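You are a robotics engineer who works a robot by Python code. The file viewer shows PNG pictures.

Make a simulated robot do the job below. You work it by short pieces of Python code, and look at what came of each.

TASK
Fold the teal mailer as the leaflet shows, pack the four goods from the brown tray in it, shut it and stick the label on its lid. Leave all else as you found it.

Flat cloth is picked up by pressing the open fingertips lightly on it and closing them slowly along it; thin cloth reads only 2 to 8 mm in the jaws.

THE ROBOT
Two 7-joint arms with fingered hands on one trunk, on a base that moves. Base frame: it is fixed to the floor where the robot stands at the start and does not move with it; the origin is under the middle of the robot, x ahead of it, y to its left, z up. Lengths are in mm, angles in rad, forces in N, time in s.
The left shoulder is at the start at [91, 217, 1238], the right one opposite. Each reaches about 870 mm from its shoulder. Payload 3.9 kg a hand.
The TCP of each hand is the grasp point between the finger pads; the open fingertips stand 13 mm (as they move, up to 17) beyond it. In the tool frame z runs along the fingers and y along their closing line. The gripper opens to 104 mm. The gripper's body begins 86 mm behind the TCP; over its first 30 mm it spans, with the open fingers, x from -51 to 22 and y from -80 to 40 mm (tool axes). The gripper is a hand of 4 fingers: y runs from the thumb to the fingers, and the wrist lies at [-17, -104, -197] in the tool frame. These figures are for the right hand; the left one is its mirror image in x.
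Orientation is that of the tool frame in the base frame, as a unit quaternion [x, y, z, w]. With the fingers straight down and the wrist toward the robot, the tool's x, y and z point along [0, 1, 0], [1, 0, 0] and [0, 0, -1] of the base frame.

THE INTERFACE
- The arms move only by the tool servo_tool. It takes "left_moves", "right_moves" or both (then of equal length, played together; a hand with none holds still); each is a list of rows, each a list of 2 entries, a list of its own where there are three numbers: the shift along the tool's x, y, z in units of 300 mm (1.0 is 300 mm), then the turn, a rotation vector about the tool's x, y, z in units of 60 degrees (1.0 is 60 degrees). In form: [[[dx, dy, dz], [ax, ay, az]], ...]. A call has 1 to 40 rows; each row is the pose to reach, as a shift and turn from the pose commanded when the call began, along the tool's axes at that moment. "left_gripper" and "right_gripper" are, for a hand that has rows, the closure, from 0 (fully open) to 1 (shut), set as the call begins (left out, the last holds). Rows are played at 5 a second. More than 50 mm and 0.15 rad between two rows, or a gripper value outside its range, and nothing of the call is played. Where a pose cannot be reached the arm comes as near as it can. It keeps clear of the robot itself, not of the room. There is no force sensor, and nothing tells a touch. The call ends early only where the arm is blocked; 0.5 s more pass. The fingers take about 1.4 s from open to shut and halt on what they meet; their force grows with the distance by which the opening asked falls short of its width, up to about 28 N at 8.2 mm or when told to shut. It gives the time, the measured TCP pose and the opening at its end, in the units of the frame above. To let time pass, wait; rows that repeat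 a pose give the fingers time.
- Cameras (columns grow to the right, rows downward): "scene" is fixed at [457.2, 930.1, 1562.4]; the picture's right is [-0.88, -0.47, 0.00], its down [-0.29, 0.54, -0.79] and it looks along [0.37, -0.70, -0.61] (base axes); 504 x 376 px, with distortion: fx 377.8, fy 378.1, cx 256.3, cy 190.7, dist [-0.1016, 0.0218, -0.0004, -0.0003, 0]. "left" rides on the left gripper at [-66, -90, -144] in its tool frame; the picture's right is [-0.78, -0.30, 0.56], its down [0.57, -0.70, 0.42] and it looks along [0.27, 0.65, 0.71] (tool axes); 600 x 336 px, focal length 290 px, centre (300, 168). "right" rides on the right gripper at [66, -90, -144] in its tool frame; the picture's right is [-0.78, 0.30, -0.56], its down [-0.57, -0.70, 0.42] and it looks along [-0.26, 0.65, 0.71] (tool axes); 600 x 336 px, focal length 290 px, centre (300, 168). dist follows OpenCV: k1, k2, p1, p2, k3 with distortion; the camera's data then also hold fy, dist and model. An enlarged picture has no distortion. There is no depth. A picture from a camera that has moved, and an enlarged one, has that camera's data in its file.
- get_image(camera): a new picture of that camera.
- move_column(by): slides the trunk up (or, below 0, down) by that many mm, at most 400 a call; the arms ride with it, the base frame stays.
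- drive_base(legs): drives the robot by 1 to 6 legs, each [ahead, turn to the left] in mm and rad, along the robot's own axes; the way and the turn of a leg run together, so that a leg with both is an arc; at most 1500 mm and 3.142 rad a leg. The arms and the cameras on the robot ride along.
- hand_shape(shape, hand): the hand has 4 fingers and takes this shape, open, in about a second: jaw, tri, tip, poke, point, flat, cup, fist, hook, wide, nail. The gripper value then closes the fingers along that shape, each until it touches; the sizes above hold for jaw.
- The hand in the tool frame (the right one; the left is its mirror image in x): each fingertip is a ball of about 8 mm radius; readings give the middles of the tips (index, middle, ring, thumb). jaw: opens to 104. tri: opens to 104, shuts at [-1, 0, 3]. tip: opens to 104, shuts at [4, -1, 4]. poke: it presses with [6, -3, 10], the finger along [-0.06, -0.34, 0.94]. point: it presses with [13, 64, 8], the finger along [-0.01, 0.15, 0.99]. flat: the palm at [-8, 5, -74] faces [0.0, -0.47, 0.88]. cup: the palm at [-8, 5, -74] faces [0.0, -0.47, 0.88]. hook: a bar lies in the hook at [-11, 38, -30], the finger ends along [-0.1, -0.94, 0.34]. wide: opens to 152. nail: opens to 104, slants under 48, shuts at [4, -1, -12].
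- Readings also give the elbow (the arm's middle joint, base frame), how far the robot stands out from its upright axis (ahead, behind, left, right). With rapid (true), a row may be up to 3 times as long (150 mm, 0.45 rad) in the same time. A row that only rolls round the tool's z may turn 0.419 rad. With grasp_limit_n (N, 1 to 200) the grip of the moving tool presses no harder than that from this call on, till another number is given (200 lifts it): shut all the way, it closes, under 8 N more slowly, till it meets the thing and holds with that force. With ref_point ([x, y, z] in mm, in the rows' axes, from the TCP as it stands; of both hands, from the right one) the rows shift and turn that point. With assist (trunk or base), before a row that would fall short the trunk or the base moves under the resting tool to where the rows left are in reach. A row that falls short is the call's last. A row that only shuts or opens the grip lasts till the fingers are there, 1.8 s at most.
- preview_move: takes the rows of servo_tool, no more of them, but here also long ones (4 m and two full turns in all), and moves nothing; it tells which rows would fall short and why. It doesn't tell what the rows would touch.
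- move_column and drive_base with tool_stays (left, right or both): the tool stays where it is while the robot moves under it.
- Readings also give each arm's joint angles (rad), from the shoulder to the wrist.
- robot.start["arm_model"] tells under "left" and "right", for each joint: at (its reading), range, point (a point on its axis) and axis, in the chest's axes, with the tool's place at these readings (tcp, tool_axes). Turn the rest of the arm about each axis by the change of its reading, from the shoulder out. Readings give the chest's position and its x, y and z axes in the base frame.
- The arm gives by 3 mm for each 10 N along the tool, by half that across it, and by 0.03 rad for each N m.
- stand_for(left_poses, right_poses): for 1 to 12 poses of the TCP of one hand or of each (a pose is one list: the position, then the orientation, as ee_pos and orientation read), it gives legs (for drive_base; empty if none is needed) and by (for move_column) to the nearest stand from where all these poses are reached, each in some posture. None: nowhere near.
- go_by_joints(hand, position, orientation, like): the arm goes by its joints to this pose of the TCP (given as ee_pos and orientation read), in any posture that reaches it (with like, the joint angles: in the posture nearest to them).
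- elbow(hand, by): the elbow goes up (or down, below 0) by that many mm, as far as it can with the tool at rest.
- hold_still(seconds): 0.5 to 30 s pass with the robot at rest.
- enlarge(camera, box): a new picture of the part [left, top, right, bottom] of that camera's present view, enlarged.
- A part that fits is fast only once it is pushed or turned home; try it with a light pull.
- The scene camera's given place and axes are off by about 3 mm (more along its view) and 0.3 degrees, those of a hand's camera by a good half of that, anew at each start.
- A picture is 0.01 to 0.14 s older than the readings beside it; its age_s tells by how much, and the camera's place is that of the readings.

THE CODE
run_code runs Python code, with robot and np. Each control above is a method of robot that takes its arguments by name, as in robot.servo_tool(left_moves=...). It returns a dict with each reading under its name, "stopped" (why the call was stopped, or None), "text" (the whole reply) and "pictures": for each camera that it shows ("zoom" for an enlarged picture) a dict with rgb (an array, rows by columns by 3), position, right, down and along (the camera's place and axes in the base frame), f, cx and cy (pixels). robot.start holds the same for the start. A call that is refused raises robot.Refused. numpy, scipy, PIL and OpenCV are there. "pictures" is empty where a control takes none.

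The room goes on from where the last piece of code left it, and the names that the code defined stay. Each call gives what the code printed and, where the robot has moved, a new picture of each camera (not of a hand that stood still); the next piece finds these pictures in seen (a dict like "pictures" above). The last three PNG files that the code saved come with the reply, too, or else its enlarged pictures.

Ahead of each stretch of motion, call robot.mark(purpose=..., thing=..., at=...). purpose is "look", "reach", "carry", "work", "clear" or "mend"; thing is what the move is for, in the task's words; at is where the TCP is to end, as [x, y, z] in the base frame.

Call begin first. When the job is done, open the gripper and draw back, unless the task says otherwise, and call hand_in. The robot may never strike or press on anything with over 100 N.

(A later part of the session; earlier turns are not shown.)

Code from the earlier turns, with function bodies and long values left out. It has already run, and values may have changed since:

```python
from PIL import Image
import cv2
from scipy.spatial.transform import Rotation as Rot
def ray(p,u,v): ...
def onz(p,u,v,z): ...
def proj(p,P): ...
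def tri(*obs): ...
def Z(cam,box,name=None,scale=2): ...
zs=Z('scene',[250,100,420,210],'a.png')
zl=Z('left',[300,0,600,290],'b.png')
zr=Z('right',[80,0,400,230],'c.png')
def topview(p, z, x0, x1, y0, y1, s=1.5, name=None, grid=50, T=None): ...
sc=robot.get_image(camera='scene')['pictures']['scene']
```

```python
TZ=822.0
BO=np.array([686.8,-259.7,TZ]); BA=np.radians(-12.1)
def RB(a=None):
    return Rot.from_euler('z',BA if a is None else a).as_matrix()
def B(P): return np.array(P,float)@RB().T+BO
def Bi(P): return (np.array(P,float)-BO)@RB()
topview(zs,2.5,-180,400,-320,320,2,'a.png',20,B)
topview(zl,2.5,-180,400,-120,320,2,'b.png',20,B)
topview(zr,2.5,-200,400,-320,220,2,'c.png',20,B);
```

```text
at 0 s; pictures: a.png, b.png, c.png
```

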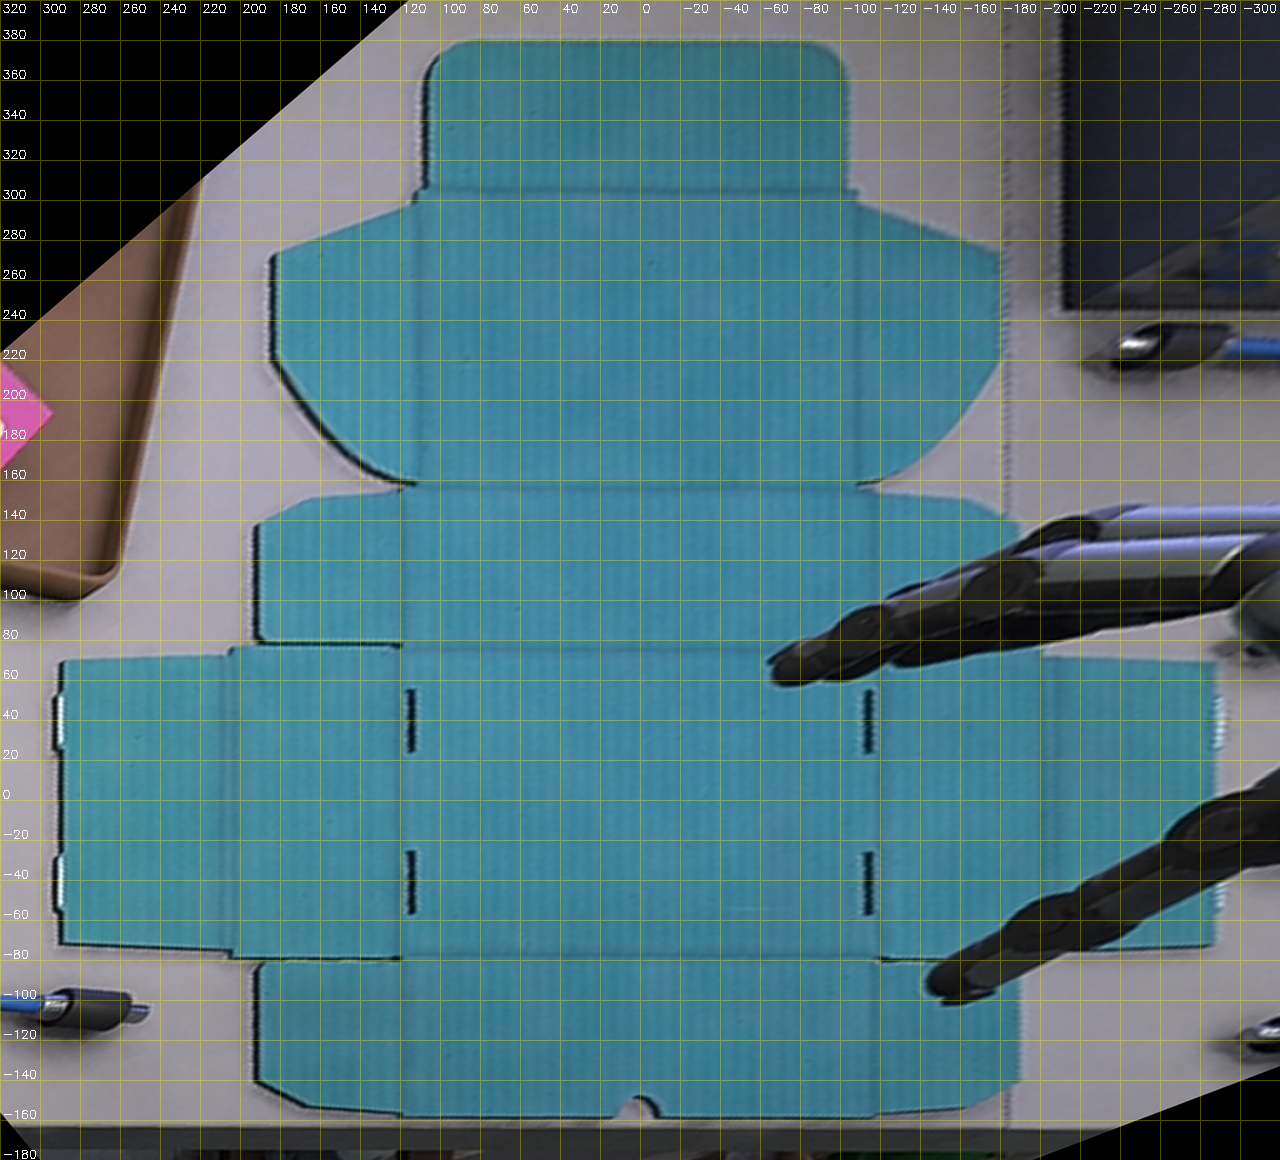

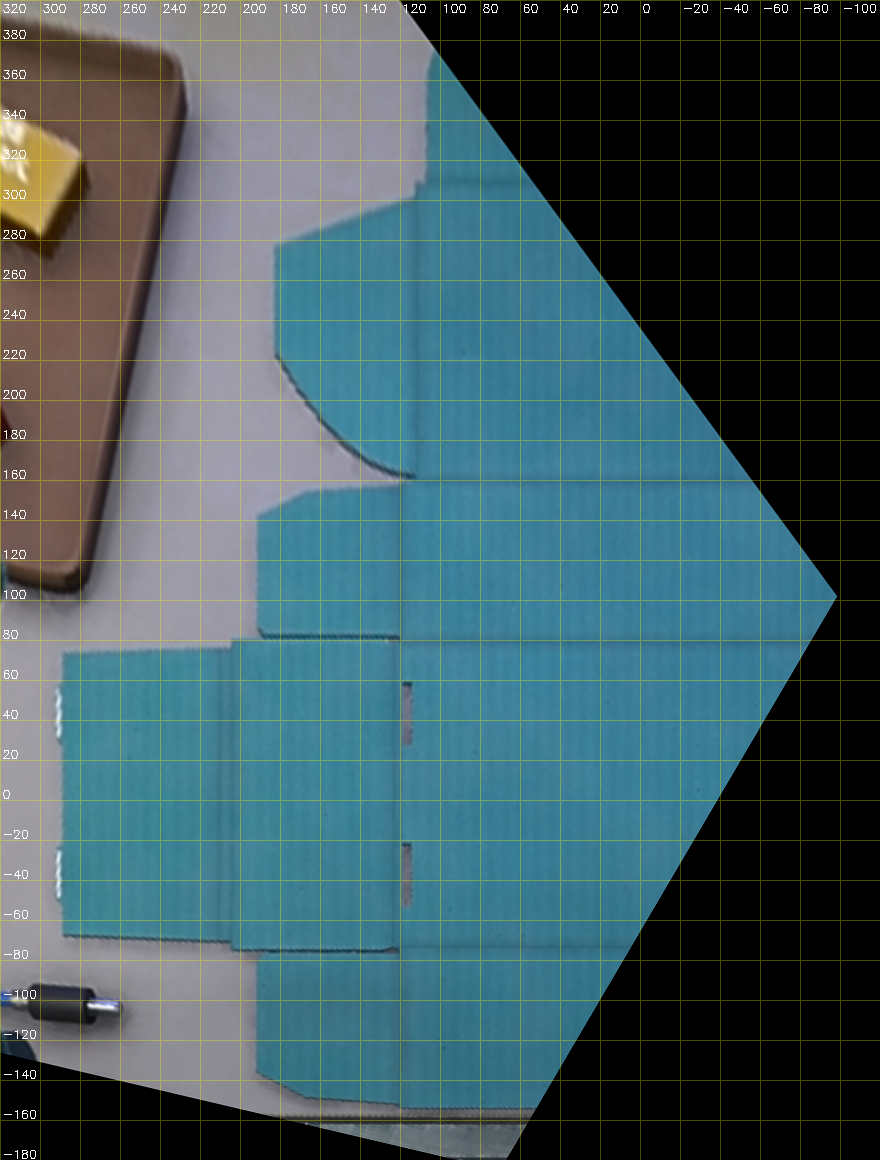

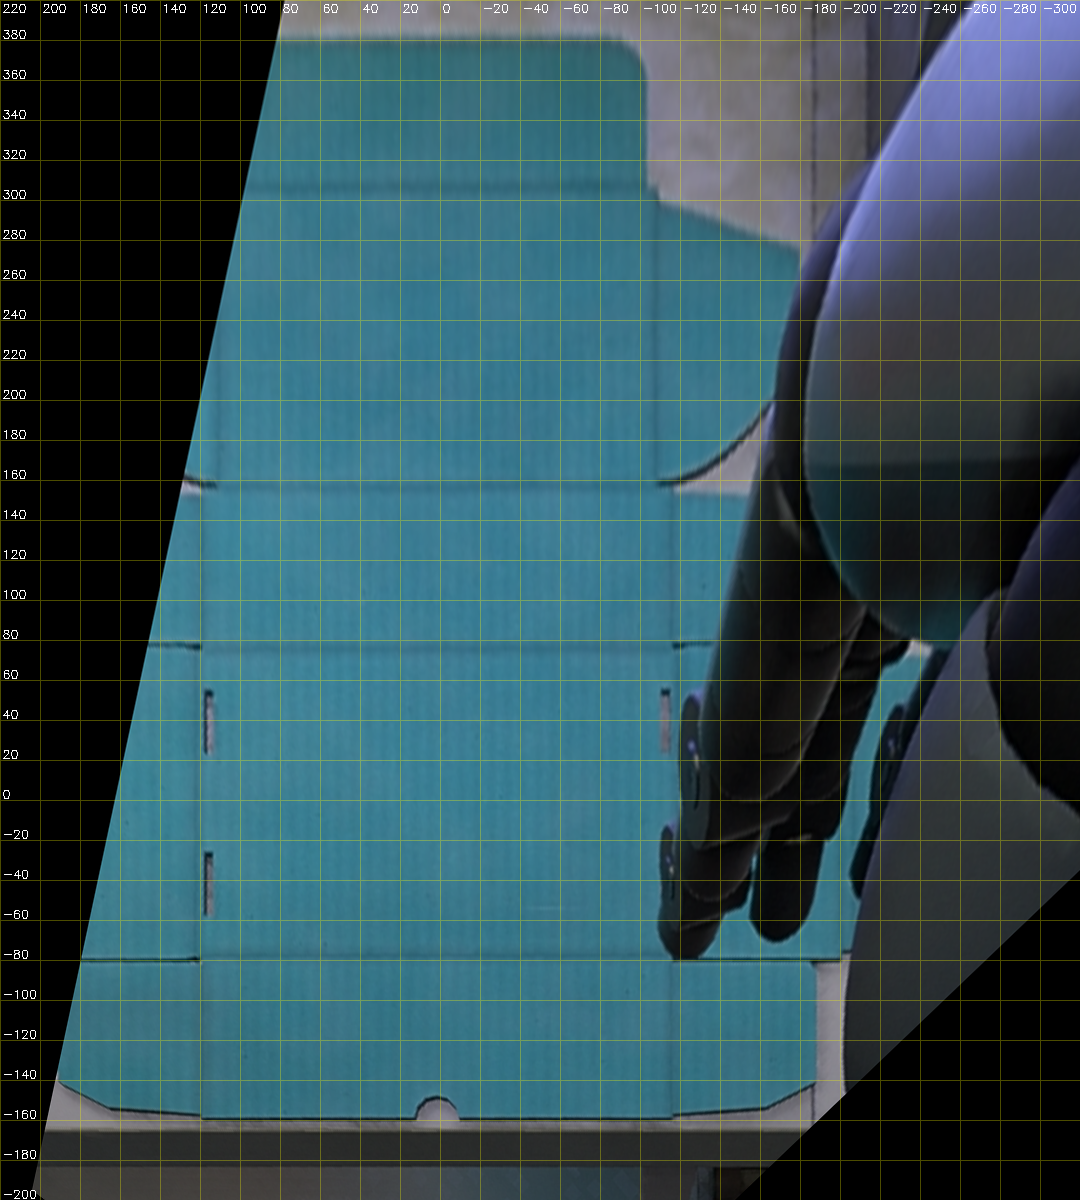

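```python
Z('scene',[330,220,504,376],'a.png');Z('scene',[330,60,450,160],'b.png')
print(Bi([0,0,0]))
def quatB(R): return Rot.from_matrix(RB()@R).as_quat().round(4).tolist()
R0=np.array([[0,1,0],[1,0,0],[0,0,-1.]])
L=[list(B([0,30,15]))+quatB(R0), list(B([330,350,30]))+quatB(R0)]
Rr=[list(B([250,-180,15]))+quatB(R0), list(B([-160,0,15]))+quatB(R0)]
print(robot.stand_for(left_poses=L,right_poses=Rr))
```

```text
[-725.97946779  109.96427758 -822.        ]
{'stopped': None, 'text': 'legs: [[0.0, -0.244], [309.2, 0.0], [0.0, -0.017]]\nby: -400.0', 'legs': [[0.0, -0.244], [309.2, 0.0], [0.0, -0.017]], 'by': -400.0, 'pictures': {}}
at 0 s; pictures: scene, a.png, b.png
```

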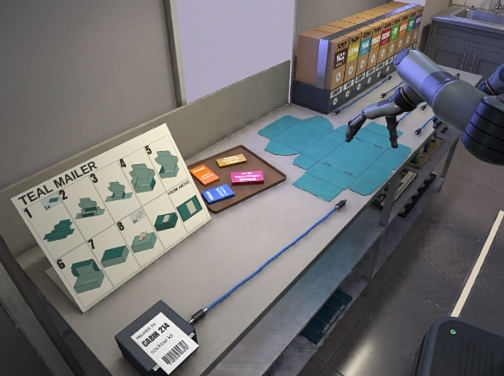

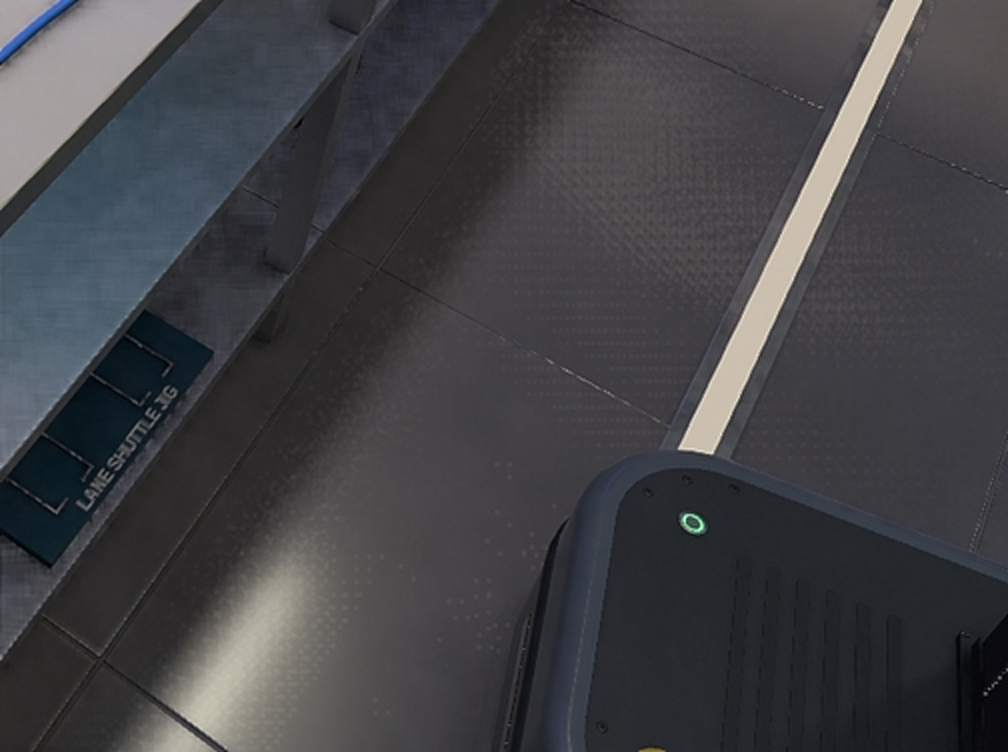

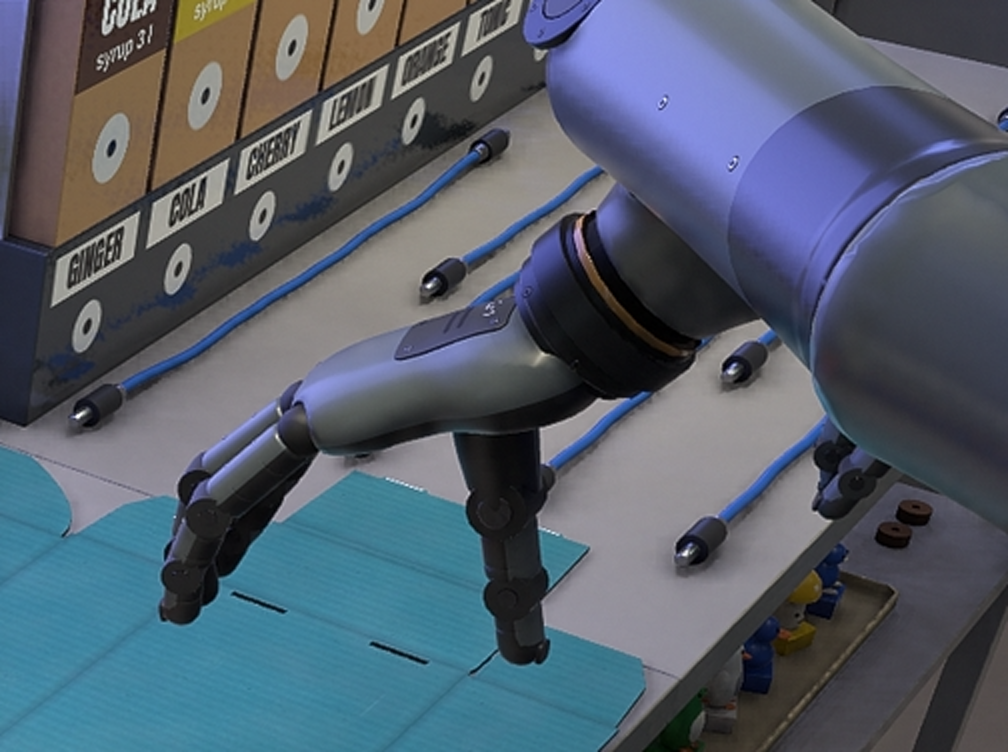

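```python
z1=Z('scene',[340,112,404,160],'a.png')
z2=Z('left',[230,110,330,190],'b.png')
z3=Z('left',[250,250,400,336],'c.png')
zb=Z('scene',[330,220,504,376])
for z in (150,200,250,300): print(z,onz(zb,560,520,z).round(),onz(zb,505,750,z).round(),onz(zb,700,452,z).round(),onz(zb,1000,570,z).round())
```

```text
150 [ 224. -151.  150.] [234.  85. 150.] [ 118. -287.  150.] [-128. -284.  150.]
200 [ 232. -113.  200.] [242. 115. 200.] [ 130. -244.  200.] [-108. -241.  200.]
250 [241. -75. 250.] [250. 145. 250.] [ 142. -201.  250.] [ -87. -198.  250.]
300 [249. -36. 300.] [258. 175. 300.] [ 154. -158.  300.] [ -66. -155.  300.]
at 0 s; pictures: a.png, b.png, c.png
```

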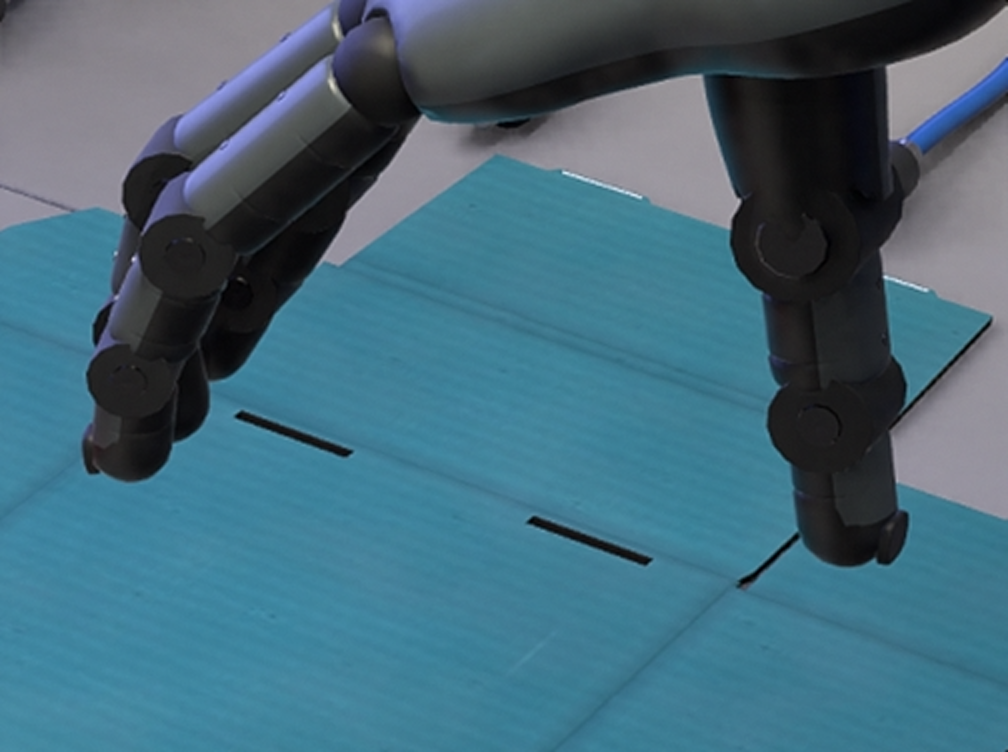

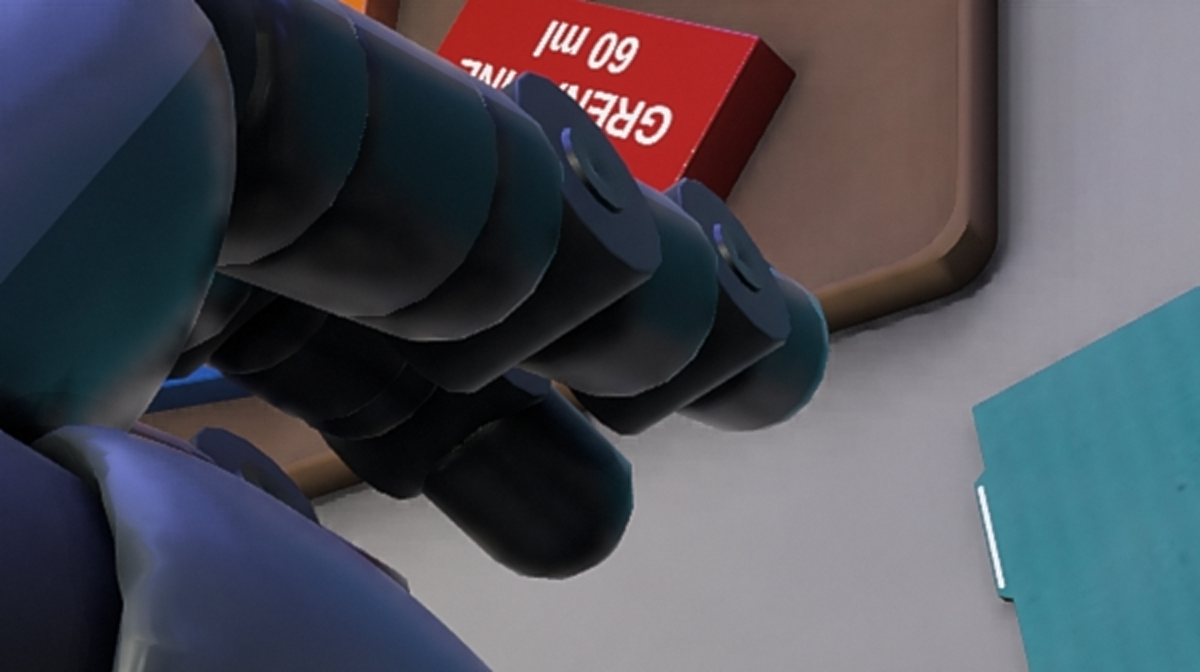

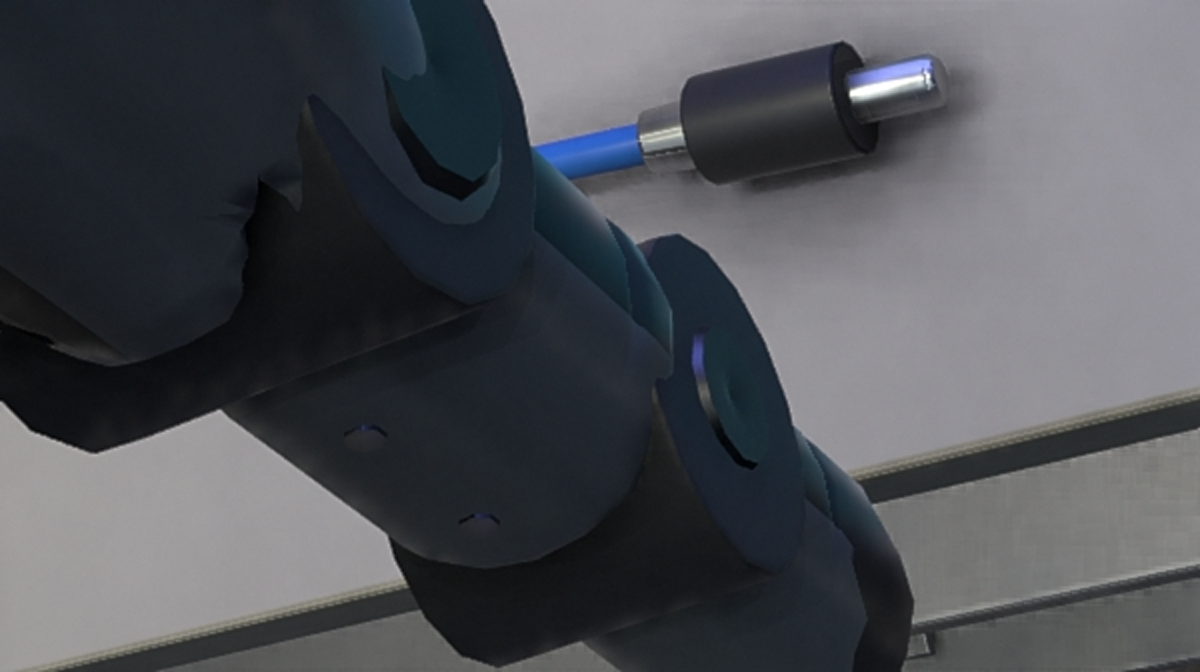

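```python
from scipy.optimize import least_squares
AM=robot.start['arm_model']
def fk(h,q):
    m=AM[h]; R=np.eye(3); t=np.zeros(3); pts=[]
    for i in range(7):
        a=np.array(m['axis'][i]); a=a/np.linalg.norm(a); p=np.array(m['point'][i])
        pts.append(R@p+t)
        Ri=Rot.from_rotvec(a*(q[i]-m['at'][i])).as_matrix()
        t=R@(p-Ri@p)+t; R=R@Ri
    return R@np.array(m['tcp'])+t, R@np.array(m['tool_axes']).T, np.array(pts)
def HR(yaw=0,pitch=0,roll=0):
    # box-frame tool orientation. yaw: heading of tool y; pitch>0: fingers point forward (wrist low); roll about heading
    return Rot.from_euler('z',yaw,degrees=True).as_matrix()@Rot.from_euler('x',roll,degrees=True).as_matrix()@Rot.from_euler('y',-pitch,degrees=True).as_matrix()@R0
rng=np.random.default_rng(0)
def ik(h,p,R,q0=None,n=1):
    m=AM[h]; lo,hi=np.array(m['range']).T; out=[]
    for k in range(n):
        qs=np.clip(np.array(q0 if q0 is not None else m['at']),lo+.02,hi-.02) if k==0 else rng.uniform(lo,hi)
        def f(q):
            P,Rq,_=fk(h,q); return np.r_[(P-p),200*Rot.from_matrix(Rq@R.T).as_rotvec(),0.5*(q-qs)]
        s=least_squares(f,qs,bounds=(lo+.01,hi-.01),max_nfev=60)
        out.append((np.linalg.norm(s.fun[:6]),s.x))
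    return out
def test(h,P,R,stand,n=4):
    o=ik(h,np.array(P)-np.array(stand),R,None,n); e,q=min(o,key=lambda a:round(a[0]/2))
    return round(e,1),q.round(2),(fk(h,q)[2][3]+np.array(stand)).round()
for st in ([-480,0,395],[-450,0,395],[-450,0,300]):
    print(st)
    for h,P,R in [('left',[230,160,10],HR(-55,20)),('left',[0,260,10],HR(-90,20)),('right',[0,-260,10],HR(90,20)),('right',[-130,-40,10],HR(0,20)),('left',[310,330,20],HR(30)),('left',[330,450,20],HR(-20)),('right',[0,-20,15],HR(40)),('left',[0,110,50],HR(-90)),('left',[60,20,300],HR(-20,30))]:
        print(' ',h,P,test(h,P,R,st))
```

```text
[-480, 0, 395]
  left [230, 160, 10] (np.float64(0.0), array([ 1.38,  0.7 , -1.97,  0.79, -2.85, -0.63, -1.74]), array([-121.,  322.,  375.]))
  left [0, 260, 10] (np.float64(0.0), array([ 1.53,  1.13, -2.31,  1.35, -2.85, -1.04, -2.3 ]), array([-179.,  415.,  444.]))
  right [0, -260, 10] (np.float64(0.0), array([ 0.53,  1.23, -1.09,  1.31, -0.56,  1.13,  1.12]), array([-290., -476.,  308.]))
  right [-130, -40, 10] (np.float64(0.0), array([ 0.03,  0.7 , -1.34,  2.19, -0.82, -1.39,  1.52]), array([-393., -386.,  155.]))
  left [310, 330, 20] (np.float64(1.2), array([ 1.17,  0.44, -0.24,  0.14, -2.85,  0.75, -2.64]), array([-116.,  276.,  334.]))
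  left [330, 450, 20] (np.float64(53.8), array([1.21, 0.49, 2.51, 0.35, 1.93, 0.71, 1.68]), array([-137.,  324.,  314.]))
  right [0, -20, 15] (np.float64(0.0), array([ 1.05,  0.98, -1.64,  2.09,  0.4 , -0.75,  1.15]), array([-182., -408.,  334.]))
  left [0, 110, 50] (np.float64(0.0), array([ 2.  ,  0.78, -2.46,  1.74, -2.85, -0.49, -1.9 ]), array([-141.,  300.,  543.]))
  left [60, 20, 300] (np.float64(0.0), array([ 1.57,  1.26, -1.28,  2.24, -2.44,  0.99, -1.77]), array([-201.,  425.,  488.]))
[-450, 0, 395]
  left [230, 160, 10] (np.float64(0.0), array([ 1.4 ,  0.82, -1.98,  1.01, -2.79, -0.54, -1.82]), array([-101.,  349.,  394.]))
  left [0, 260, 10] (np.float64(0.0), array([ 1.56,  1.19, -2.36,  1.47, -2.85, -0.99, -2.34]), array([-162.,  426.,  455.]))
  right [0, -260, 10] (np.float64(0.0), array([ 0.44,  1.3 , -1.04,  1.44, -0.55,  1.08,  1.11]), array([-283., -488.,  318.]))
Traceback (most recent call last):
  File "code11", line 31, in <module>
    print(' ',h,P,test(h,P,R,st))
                  ~~~~^^^^^^^^^^
  File "code11", line 26, in test
    o=ik(h,np.array(P)-np.array(stand),R,None,n); e,q=min(o,key=lambda a:round(a[0]/2))
  File "code11", line 22, in ik
    s=least_squares(f,qs,bounds=(lo+.01,hi-.01),max_nfev=60)
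ValueError: Initial guess is outside of provided bounds
at 0 s; pictures: none, as the robot has not moved
```

```python
def ik(h,p,R,q0=None,n=1):
    m=AM[h]; lo,hi=np.array(m['range']).T; out=[]
    for k in range(n):
        qs=np.clip(np.array(q0 if q0 is not None else m['at']),lo+.02,hi-.02) if k==0 else rng.uniform(lo+.02,hi-.02)
        def f(q):
            P,Rq,_=fk(h,q); return np.r_[(P-p),200*Rot.from_matrix(Rq@R.T).as_rotvec(),0.5*(q-qs)]
        s=least_squares(f,qs,bounds=(lo+.01,hi-.01),max_nfev=60)
        out.append((np.linalg.norm(s.fun[:6]),s.x))
    return out
q=np.array([1.05,0.98,-1.64,2.09,0.4,-0.75,1.15])
print(fk('left',q)[:2],fk('right',q)[:2])
np.set_printoptions(precision=2,suppress=True,linewidth=160)
for st in ([-450,0,395],[-450,0,320]):
    print(st)
    for P,R in [([230,160,10],HR(-55,20)),([0,260,10],HR(-90,20)),([0,60,10],HR(-50,10)),([-130,40,10],HR(0,20)),([310,330,20],HR(30)),([330,450,20],HR(-20)),([0,110,50],HR(-90)),([60,20,300],HR(-20,30)),([0,50,30],HR(0))]:
        e,qq=ik('left',np.array(P)-st,R,q)[0]; e2,q2=ik('left',np.array(P)-st,R)[0]
        print(' ',P,round(e,1),qq,(fk('left',qq)[2][3]+st).round(),'|',round(e2,1),q2,(fk('left',q2)[2][3]+st).round())
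```

```text
(array([ 479.91168667,   19.71903644, -378.06769881]), array([[ 6.44055647e-01,  7.64965506e-01,  4.51084582e-03],
       [ 7.64973394e-01, -6.44062074e-01, -3.64151312e-05],
       [ 2.87740840e-03,  3.47413041e-03, -9.99989825e-01]])) (array([ 479.89117145,  -19.47241374, -378.10842337]), array([[-6.44146957e-01,  7.64889796e-01,  4.27816126e-03],
       [ 7.64896564e-01,  6.44153122e-01, -8.20546389e-05],
       [-2.81855366e-03,  3.21949560e-03, -9.99990850e-01]]))
[-450, 0, 395]
  [230, 160, 10] 0.0 [ 1.14  0.92 -1.82  1.17  0.39  0.44  1.02] [-136.  391.  343.] | 0.0 [ 1.4   0.82 -1.98  1.01 -2.79 -0.54 -1.82] [-101.  349.  394.]
  [0, 260, 10] 0.0 [ 1.06  1.4  -1.93  1.54 -0.04  0.95  0.77] [-232.  480.  396.] | 0.0 [ 1.56  1.19 -2.36  1.47 -2.85 -0.99 -2.34] [-162.  426.  455.]
  [0, 60, 10] 0.0 [ 0.8   1.19 -1.56  2.15  0.07 -0.43  1.09] [-219.  460.  325.] | 0.0 [ 1.23  1.17 -1.69  2.02 -2.55  0.33 -2.24] [-164.  433.  397.]
  [-130, 40, 10] 0.0 [ 0.52  0.77 -1.82  2.26 -0.64 -1.7   1.88] [-243.  395.  201.] | 0.0 [ 1.45  0.37 -2.04  2.3  -2.85  1.87 -0.68] [-73. 225. 365.]
  [310, 330, 20] 0.0 [ 1.11  0.77 -1.45  0.98  0.86 -0.85  1.35] [-117.  355.  326.] | 0.0 [ 1.2   0.73 -1.4   0.59 -1.97  0.77 -2.27] [-104.  338.  344.]
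  [330, 450, 20] 33.4 [ 1.07  0.67 -0.82  0.36  1.59 -0.72 -0.71] [-109.  336.  321.] | 97.9 [ 1.21  1.   -1.75  0.79 -1.57  0.25 -2.99] [-139.  403.  370.]
  [0, 110, 50] 0.0 [ 0.88  1.24 -1.19  2.13  1.68 -0.79 -0.69] [-209.  462.  357.] | 0.0 [ 2.03  0.81 -2.48  1.85 -2.81 -0.42 -1.95] [-118.  307.  552.]
  [60, 20, 300] 0.0 [ 1.04  1.16 -1.13  2.5   0.24 -1.22  1.44] [-175.  440.  374.] | 0.0 [ 1.58  1.29 -1.27  2.34 -2.44  1.05 -1.72] [-178.  430.  492.]
  [0, 50, 30] 0.0 [ 0.91  0.92 -1.56  2.24  0.24 -1.38  1.76] [-165.  403.  296.] | 0.0 [ 1.31  0.9  -1.6   2.07 -2.5   1.24 -1.42] [-114.  371.  387.]
[-450, 0, 320]
  [230, 160, 10] 0.0 [ 1.31  1.06 -1.89  1.35  0.34  0.41  1.16] [-142.  410.  323.] | 0.0 [ 1.61  0.93 -2.09  1.2  -2.78 -0.51 -1.72] [-111.  361.  381.]
  [0, 260, 10] 0.0 [ 1.15  1.56 -1.87  1.68 -0.14  0.99  0.94] [-260.  491.  358.] | 0.0 [ 1.87  1.28 -2.54  1.62 -2.85 -1.02 -2.26] [-186.  427.  440.]
  [0, 60, 10] 0.0 [ 1.01  1.33 -1.6   2.34  0.28 -0.48  1.06] [-216.  470.  308.] | 0.0 [ 1.48  1.28 -1.79  2.13 -2.27  0.33 -2.37] [-176.  439.  382.]
  [-130, 40, 10] 0.0 [ 0.59  0.79 -1.78  2.47 -0.57 -1.85  1.77] [-225.  394.  138.] | 0.0 [ 1.44  0.57 -1.81  2.5  -2.81  1.95 -0.9 ] [-77. 279. 309.]
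  [310, 330, 20] 0.0 [ 1.2   0.9  -1.41  1.15  0.92 -0.98  1.31] [-122.  379.  289.] | 0.0 [ 1.3   0.88 -1.41  0.78 -1.94  0.9  -2.25] [-110.  365.  311.]
  [330, 450, 20] 20.2 [ 1.18  0.73 -0.83  0.36  1.59 -0.87 -0.67] [-102.  340.  280.] | 95.8 [ 1.31  1.12 -1.71  0.91 -1.57  0.36 -2.99] [-150.  419.  333.]
  [0, 110, 50] 0.0 [ 1.01  1.35 -1.13  2.22  1.83 -0.87 -0.64] [-214.  470.  323.] | 0.0 [ 2.28  0.86 -2.56  1.95 -2.82 -0.52 -1.83] [-156.  304.  533.]
  [60, 20, 300] 0.0 [ 1.09  1.11 -0.88  2.5   0.52 -1.34  1.29] [-162.  429.  308.] | 0.0 [ 1.7   1.35 -1.18  2.27 -2.17  1.04 -1.88] [-194.  432.  444.]
  [0, 50, 30] 0.0 [ 1.06  1.   -1.49  2.39  0.45 -1.47  1.75] [-152.  411.  269.] | 0.0 [ 1.44  1.01 -1.53  2.17 -2.31  1.28 -1.49] [-122.  384.  358.]
at 0 s; pictures: none, as the robot has not moved
```

```python
gs=Z('scene',[180,145,275,210],'a.png')
gl=Z('left',[215,50,335,145],'b.png')
ls=Z('scene',[105,290,220,376])
lf=Z('scene',[5,118,220,318],scale=3)
```

```text
at 0 s; pictures: a.png, b.png
```

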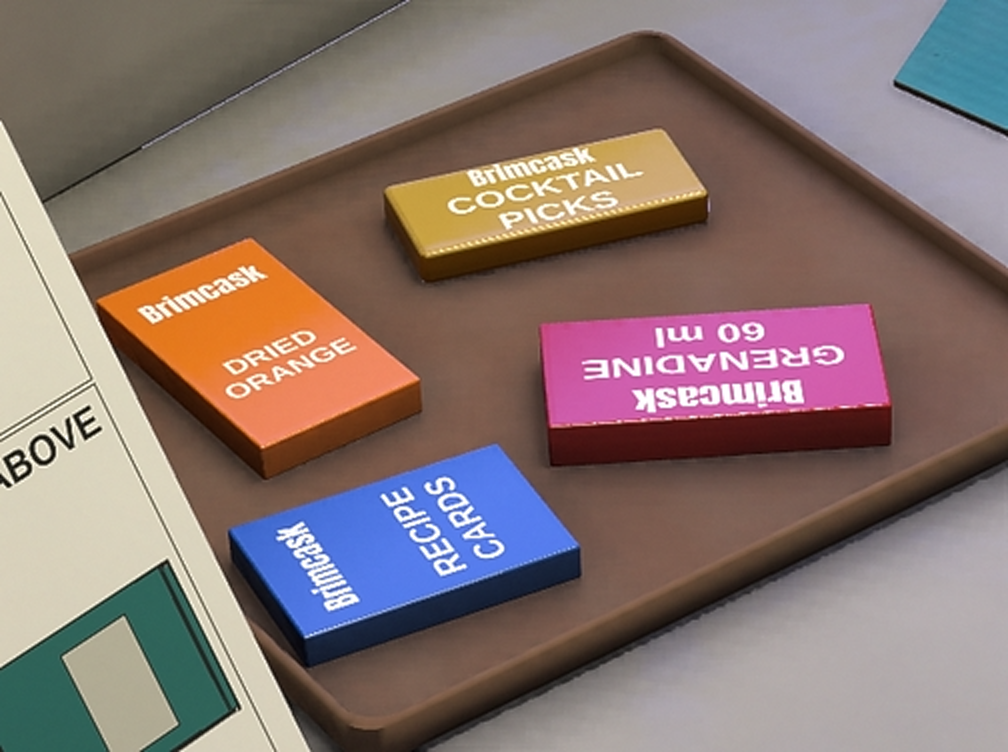

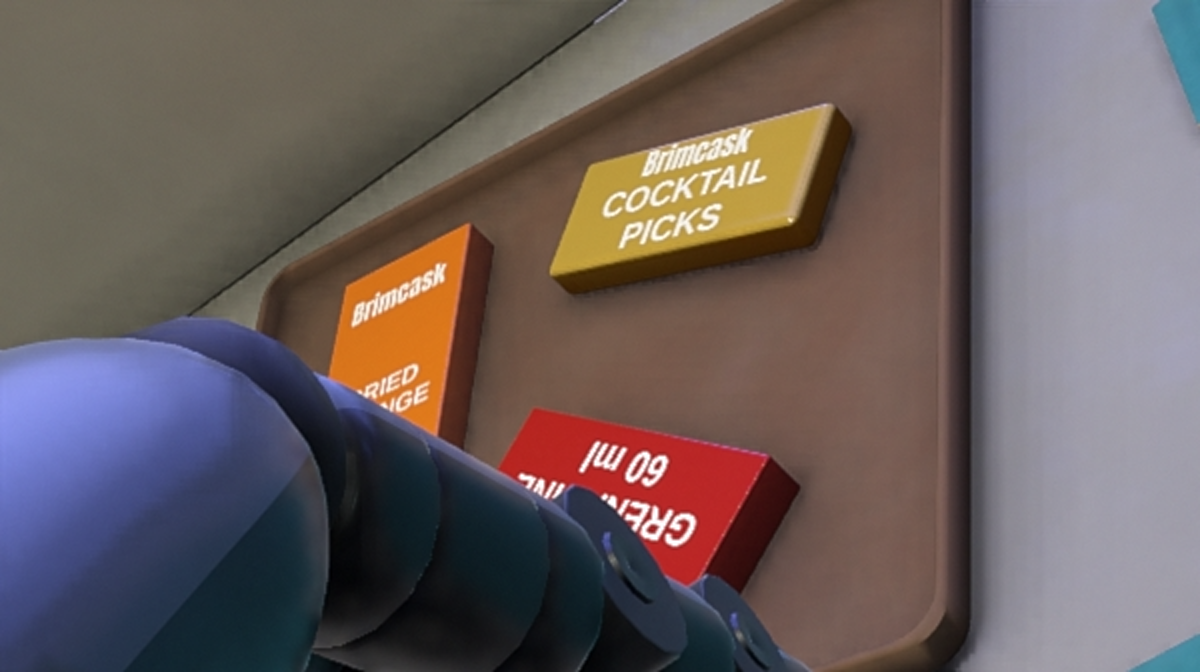

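```python
for n,a,b in [('pick',(665,128),(832,103)),('pick',(421,257),(551,275)),('pickb',(426,281),(573,294)),('gren',(871,304),(768,454)),('gren',(540,324),(534,408)),('or',(250,238),(470,223)),('or',(97,299),(346,284)),('wing',(895,81),(1152,9))]:
    X,e=tri((gs,*a),(gl,*b)); print(n,Bi(X),e)
G={'picks':([(384,187),(665,128),(709,194),(421,257)],18),'gren':([(540,324),(871,304),(891,405),(549,427)],25),'orange':([(97,299),(250,238),(420,379),(263,447)],20),'cards':([(229,529),(497,445),(580,547),(306,637)],18)}
for n,(c,h) in G.items():
    P=np.array([Bi(onz(gs,*p,TZ+h)) for p in c]); print(n,P.mean(0),np.linalg.norm(P-np.roll(P,1,0),axis=1),P[:,:2].round().tolist())
```

```text
pick [299.29 273.02  16.72] [0.9, 0.9]
pick [310.4  378.87  14.18] [0.7, 0.7]
pickb [309.8  377.96   4.47] [0.6, 0.6]
gren [178.15 311.6   19.83] [1.3, 1.3]
gren [250.81 386.2   18.92] [0.8, 0.8]
or [358.94 408.25  15.76] [0.8, 0.8]
or [371.06 463.52  16.08] [1.1, 1.1]
wing [272.77 182.66   3.31] [1.2, 1.2]
picks [301.01 329.28  18.  ] [43.63 98.28 43.16 98.77] [[343.0, 362.0], [297.0, 276.0], [259.0, 296.0], [305.0, 383.0]]
gren [188.37 374.47  25.  ] [ 53.84 103.5   53.54 103.37] [[244.0, 393.0], [172.0, 319.0], [133.0, 356.0], [205.0, 430.0]]
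orange [310.72 450.64  20.  ] [98.59 56.19 98.3  56.39] [[365.0, 468.0], [353.0, 413.0], [257.0, 433.0], [268.0, 488.0]]
cards [206.72 490.77  18.  ] [56.67 86.34 56.47 86.15] [[249.0, 521.0], [217.0, 441.0], [165.0, 461.0], [196.0, 541.0]]
at 0 s; pictures: none, as the robot has not moved
```

```python
from scipy.spatial.transform import Slerp
S=dict(robot.start); CMD={}
def upd(r):
    global S
    S.update({k:v for k,v in r.items() if k not in('pictures',)})
    return r
def meas(h): return np.array(S[h+'_ee_pos'],float),Rot.from_quat(S[h+'_orientation']).as_matrix()
def sync(*hs):
    for h in hs or ('left','right'): CMD[h]=meas(h)
def tips(h):
    p,R=meas(h); return Bi(np.array(S[h+'_fingertips'])@R.T+p)
def status():
    print('t',S['clock'],'stopped',S['stopped'],'base',S['robot x, y, heading'],'chest',Bi(S['chest position']))
    for h in('left','right'):
        p,R=meas(h); e=Rot.from_matrix(R@CMD[h][1].T).as_rotvec()@RB()
        print(h,S[h+'_shape'],'w',S[h+'_grip_width'],'tcp',Bi(p),'meas-cmd',(p-CMD[h][0])@RB(),np.degrees(e),'q',np.array(S[h+'_joint angles']),'elb',Bi(S[h+'_elbow']).round())
        print('   tips',tips(h).round(1).tolist())
def arcs(x,y,th,legs):
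    for d,a in legs:
        c=d if abs(a)<1e-6 else d*np.sin(a/2)/(a/2)
        x+=c*np.cos(th+a/2);y+=c*np.sin(th+a/2);th+=a
    return np.array([x,y,th])
def plan2(tx,ty,tth):
    x,y,th=S['robot x, y, heading']
    s=least_squares(lambda v:(arcs(x,y,th,[(v[0],v[1]),(v[0],v[2])])-[tx,ty,tth])*[1,1,500],[100,0,0]).x
    return [[float(s[0]),float(s[1])],[float(s[0]),float(s[2])]]
T=B([-452,60,0]); legs=plan2(T[0],T[1],BA); print(legs)
robot.mark(purpose='reach',thing='teal mailer',at=B([145,45,217]).tolist())
upd(robot.drive_base(legs=legs)); sync(); status(); print(S['text'])
```

```text
[[142.06957076798957, -0.683386070892026], [142.06957076798957, 0.46920123140071207]]
t 4.1 stopped None base [261.2, -110.6, -0.226] chest [-448.43   57.58  395.1 ]
left jaw w 103.8 tcp [149.8   33.04 217.2 ] meas-cmd [0. 0. 0.] [0. 0. 0.] q [ 1.63  0.78 -1.4   1.56 -1.99  1.24 -1.91] elb [-83. 365. 467.]
   tips [[208.4, 19.8, 213.6], [210.3, 43.2, 214.0], [210.4, 67.2, 217.2], [89.7, 33.9, 216.4]]
right jaw w 103.5 tcp [ -63.73 -270.88  158.9 ] meas-cmd [0. 0. 0.] [0. 0. 0.] q [ 0.09  2.56 -0.81  2.51 -0.35 -0.18  2.55] elb [-378. -342.  625.]
   tips [[-4.0, -259.0, 156.6], [-3.5, -283.1, 154.7], [-4.3, -306.7, 158.9], [-123.3, -270.1, 157.8]]
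clock: 4.1
left_ee_pos: [840.2, -258.8, 1039.2]
left_orientation: [0.782, 0.623, 0.0, 0.0]
left_grip_width: 103.8
left_shape: jaw
left_fingertips: [[-12.4, 58.8, 3.6], [11.0, 60.3, 3.2], [35.0, 60.1, 0.0], [0.0, -60.1, 0.8]]
left_joint angles: [1.628, 0.778, -1.403, 1.564, -1.99, 1.236, -1.911]
left_elbow: [681.7, 114.8, 1288.9]
right_ee_pos: [567.7, -511.2, 980.9]
right_orientation: [0.782, 0.623, 0.0, 0.0]
right_grip_width: 103.5
right_shape: jaw
right_fingertips: [[12.7, 59.6, 2.3], [-11.4, 60.4, 4.2], [-35.0, 59.9, 0.0], [-0.1, -59.6, 1.1]]
right_joint angles: [0.086, 2.56, -0.812, 2.512, -0.346, -0.176, 2.548]
right_elbow: [245.7, -515.1, 1447.0]
trunk travel left (down, up): [-670.0, 270.0]
robot x, y, heading: [261.2, -110.6, -0.226]
stands out: [675.0, 240.0, 382.0, 477.0]
chest position: [260.4, -109.4, 1217.1]
chest axes: [[0.9745, -0.2243, 0.0002], [0.2243, 0.9745, 0.0002], [-0.0003, -0.0002, 1.0]]
at 4 s; pictures: scene, right, left
```

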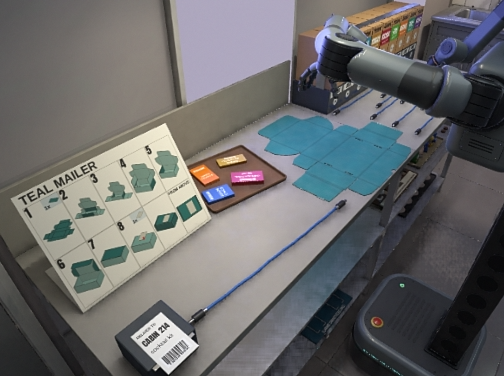

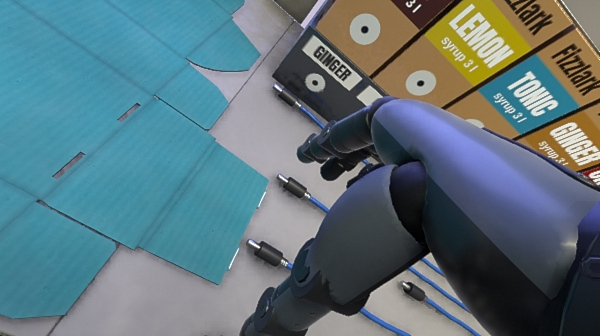

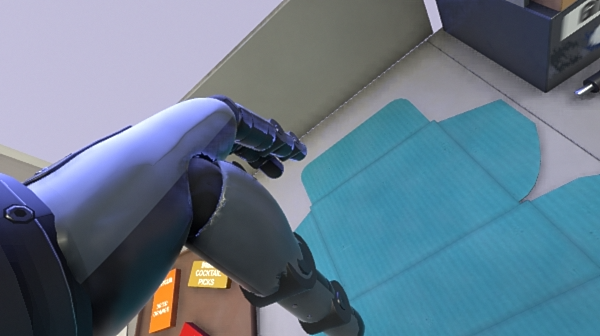

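```python
TH=3.0
st=dict(F=0,K=0,FL=0,FR=0,KL=0,KR=0,SL=0,SR=0,AL=0,AR=0,IL=0,IR=0,LID=0,WL=0,WR=0,T=0,du=0,dv=1.,da=0)
HW=1.5 # hinge height
def Hm(pt,ax,deg):
    M=np.eye(4);R=Rot.from_rotvec(np.array(ax,float)*np.radians(deg)).as_matrix();M[:3,:3]=R;M[:3,3]=np.array(pt)-R@np.array(pt);return M
def frames(s):
    M0=Hm([0,0,0],[0,0,1],s['da']);M0[:2,3]=[s['du'],s['dv']]
    M={'base':M0}
    M['F']=M0@Hm([-76.5,0,HW],[0,1,0],s['F']);M['K']=M0@Hm([76.5,0,HW],[0,-1,0],s['K'])
    M['LID']=M['K']@Hm([157.5,0,HW],[0,-1,0],s['LID']);M['T']=M['LID']@Hm([306,0,HW],[0,-1,0],s['T'])
    for n,g in(('L',1),('R',-1)):
        M['F'+n]=M['F']@Hm([0,g*118,HW],[g,0,0],s['F'+n]);M['K'+n]=M['K']@Hm([0,g*118,HW],[g,0,0],s['K'+n])
        M['S'+n]=M0@Hm([0,g*121.5,HW],[g,0,0],s['S'+n]);M['A'+n]=M['S'+n]@Hm([0,g*203,HW],[g,0,0],s['A'+n]);M['I'+n]=M['A'+n]@Hm([0,g*209.5,HW],[g,0,0],s['I'+n])
        M['W'+n]=M['LID']@Hm([0,g*110.5,HW],[g,0,0],s['W'+n])
    return M
PAN={'base':[(-76.5,-121.5),(76.5,-121.5),(76.5,121.5),(-76.5,121.5)],'F':[(-76.5,-118),(-157.5,-118),(-157.5,118),(-76.5,118)],'K':[(76.5,-118),(157.5,-118),(157.5,118),(76.5,118)],
 'LID':[(157.5,-110.5),(306,-110.5),(306,110.5),(157.5,110.5)],'T':[(306,-105),(360,-105),(374,-99),(381,-85),(381,85),(374,99),(360,105),(306,105)]}
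for n,g in(('L',1),('R',-1)):
    PAN['K'+n]=[(u,g*v) for u,v in[(79.5,118),(79.5,190.5),(140,190.5),(152,165),(155,118)]]
    PAN['F'+n]=[(-u,v) for u,v in PAN['K'+n]]
    PAN['S'+n]=[(u,g*v) for u,v in[(-78,121.5),(78,121.5),(78,203),(-78,203)]]
    PAN['A'+n]=[(u,g*v) for u,v in[(-74,203),(74,203),(74,209.5),(-74,209.5)]]
    PAN['I'+n]=[(u,g*v) for u,v in[(-74,209.5),(74,209.5),(71,287.5),(-71,287.5)]]
    PAN['W'+n]=[(u,g*v) for u,v in[(160,110.5),(162,122),(169,136),(183,152),(201,167),(222,181.5),(275,181.5),(299,110.5)]]
def ppt(s,n,u,v,w=TH): return (frames(s)[n]@[u,v,w,1])[:3]
def polys(s,w=TH):
    M=frames(s); return {n:(np.c_[np.array(P),np.full(len(P),w),np.ones(len(P))]@M[n].T)[:,:3] for n,P in PAN.items()}
def up(p,scale=2):
    p=dict(p);h,w=p['rgb'].shape[:2]
    p['rgb']=cv2.resize(p['rgb'],(w*scale,h*scale),interpolation=cv2.INTER_CUBIC);p['f']*=scale
    if p.get('fy'):p['fy']*=scale
    p['cx']=(p['cx']+.5)*scale-.5;p['cy']=(p['cy']+.5)*scale-.5;return p
def overlay(p,s=None,name=None,pts=(),only=None,w=TH):
    im=np.ascontiguousarray(p['rgb'].copy())
    for n,P in polys(s or st,w).items():
        if only and n not in only: continue
        Q=B(P)
        for a,b in zip(Q,np.roll(Q,1,0)):
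            L=a+(b-a)*np.linspace(0,1,12)[:,None]; ok=(L-p['position'])@p['along']>25
            if ok.sum()<2: continue
            uv=proj(p,L[ok]); uv=uv[np.abs(uv).max(1)<5000]
            if len(uv)>1: cv2.polylines(im,[(uv*16).astype(np.int32)],False,(255,60,0),1,cv2.LINE_AA,4)
    for X in pts:
        uv=proj(p,B(X))[0]; d=(B(X)-p['position'])@p['along']
        if d>10: cv2.circle(im,tuple(int(a) for a in uv),int(8*p['f']/d),(255,255,0),1,cv2.LINE_AA)
    if name: Image.fromarray(im).save(name)
    return im
overlay(Z('left',[0,0,600,336]),st,'a.png',tips('left'));overlay(Z('right',[0,0,600,336]),st,'b.png',tips('right'));overlay(Z('scene',[250,95,420,210]),st,'c.png');
```

```text
at 4 s; pictures: a.png, b.png, c.png
```

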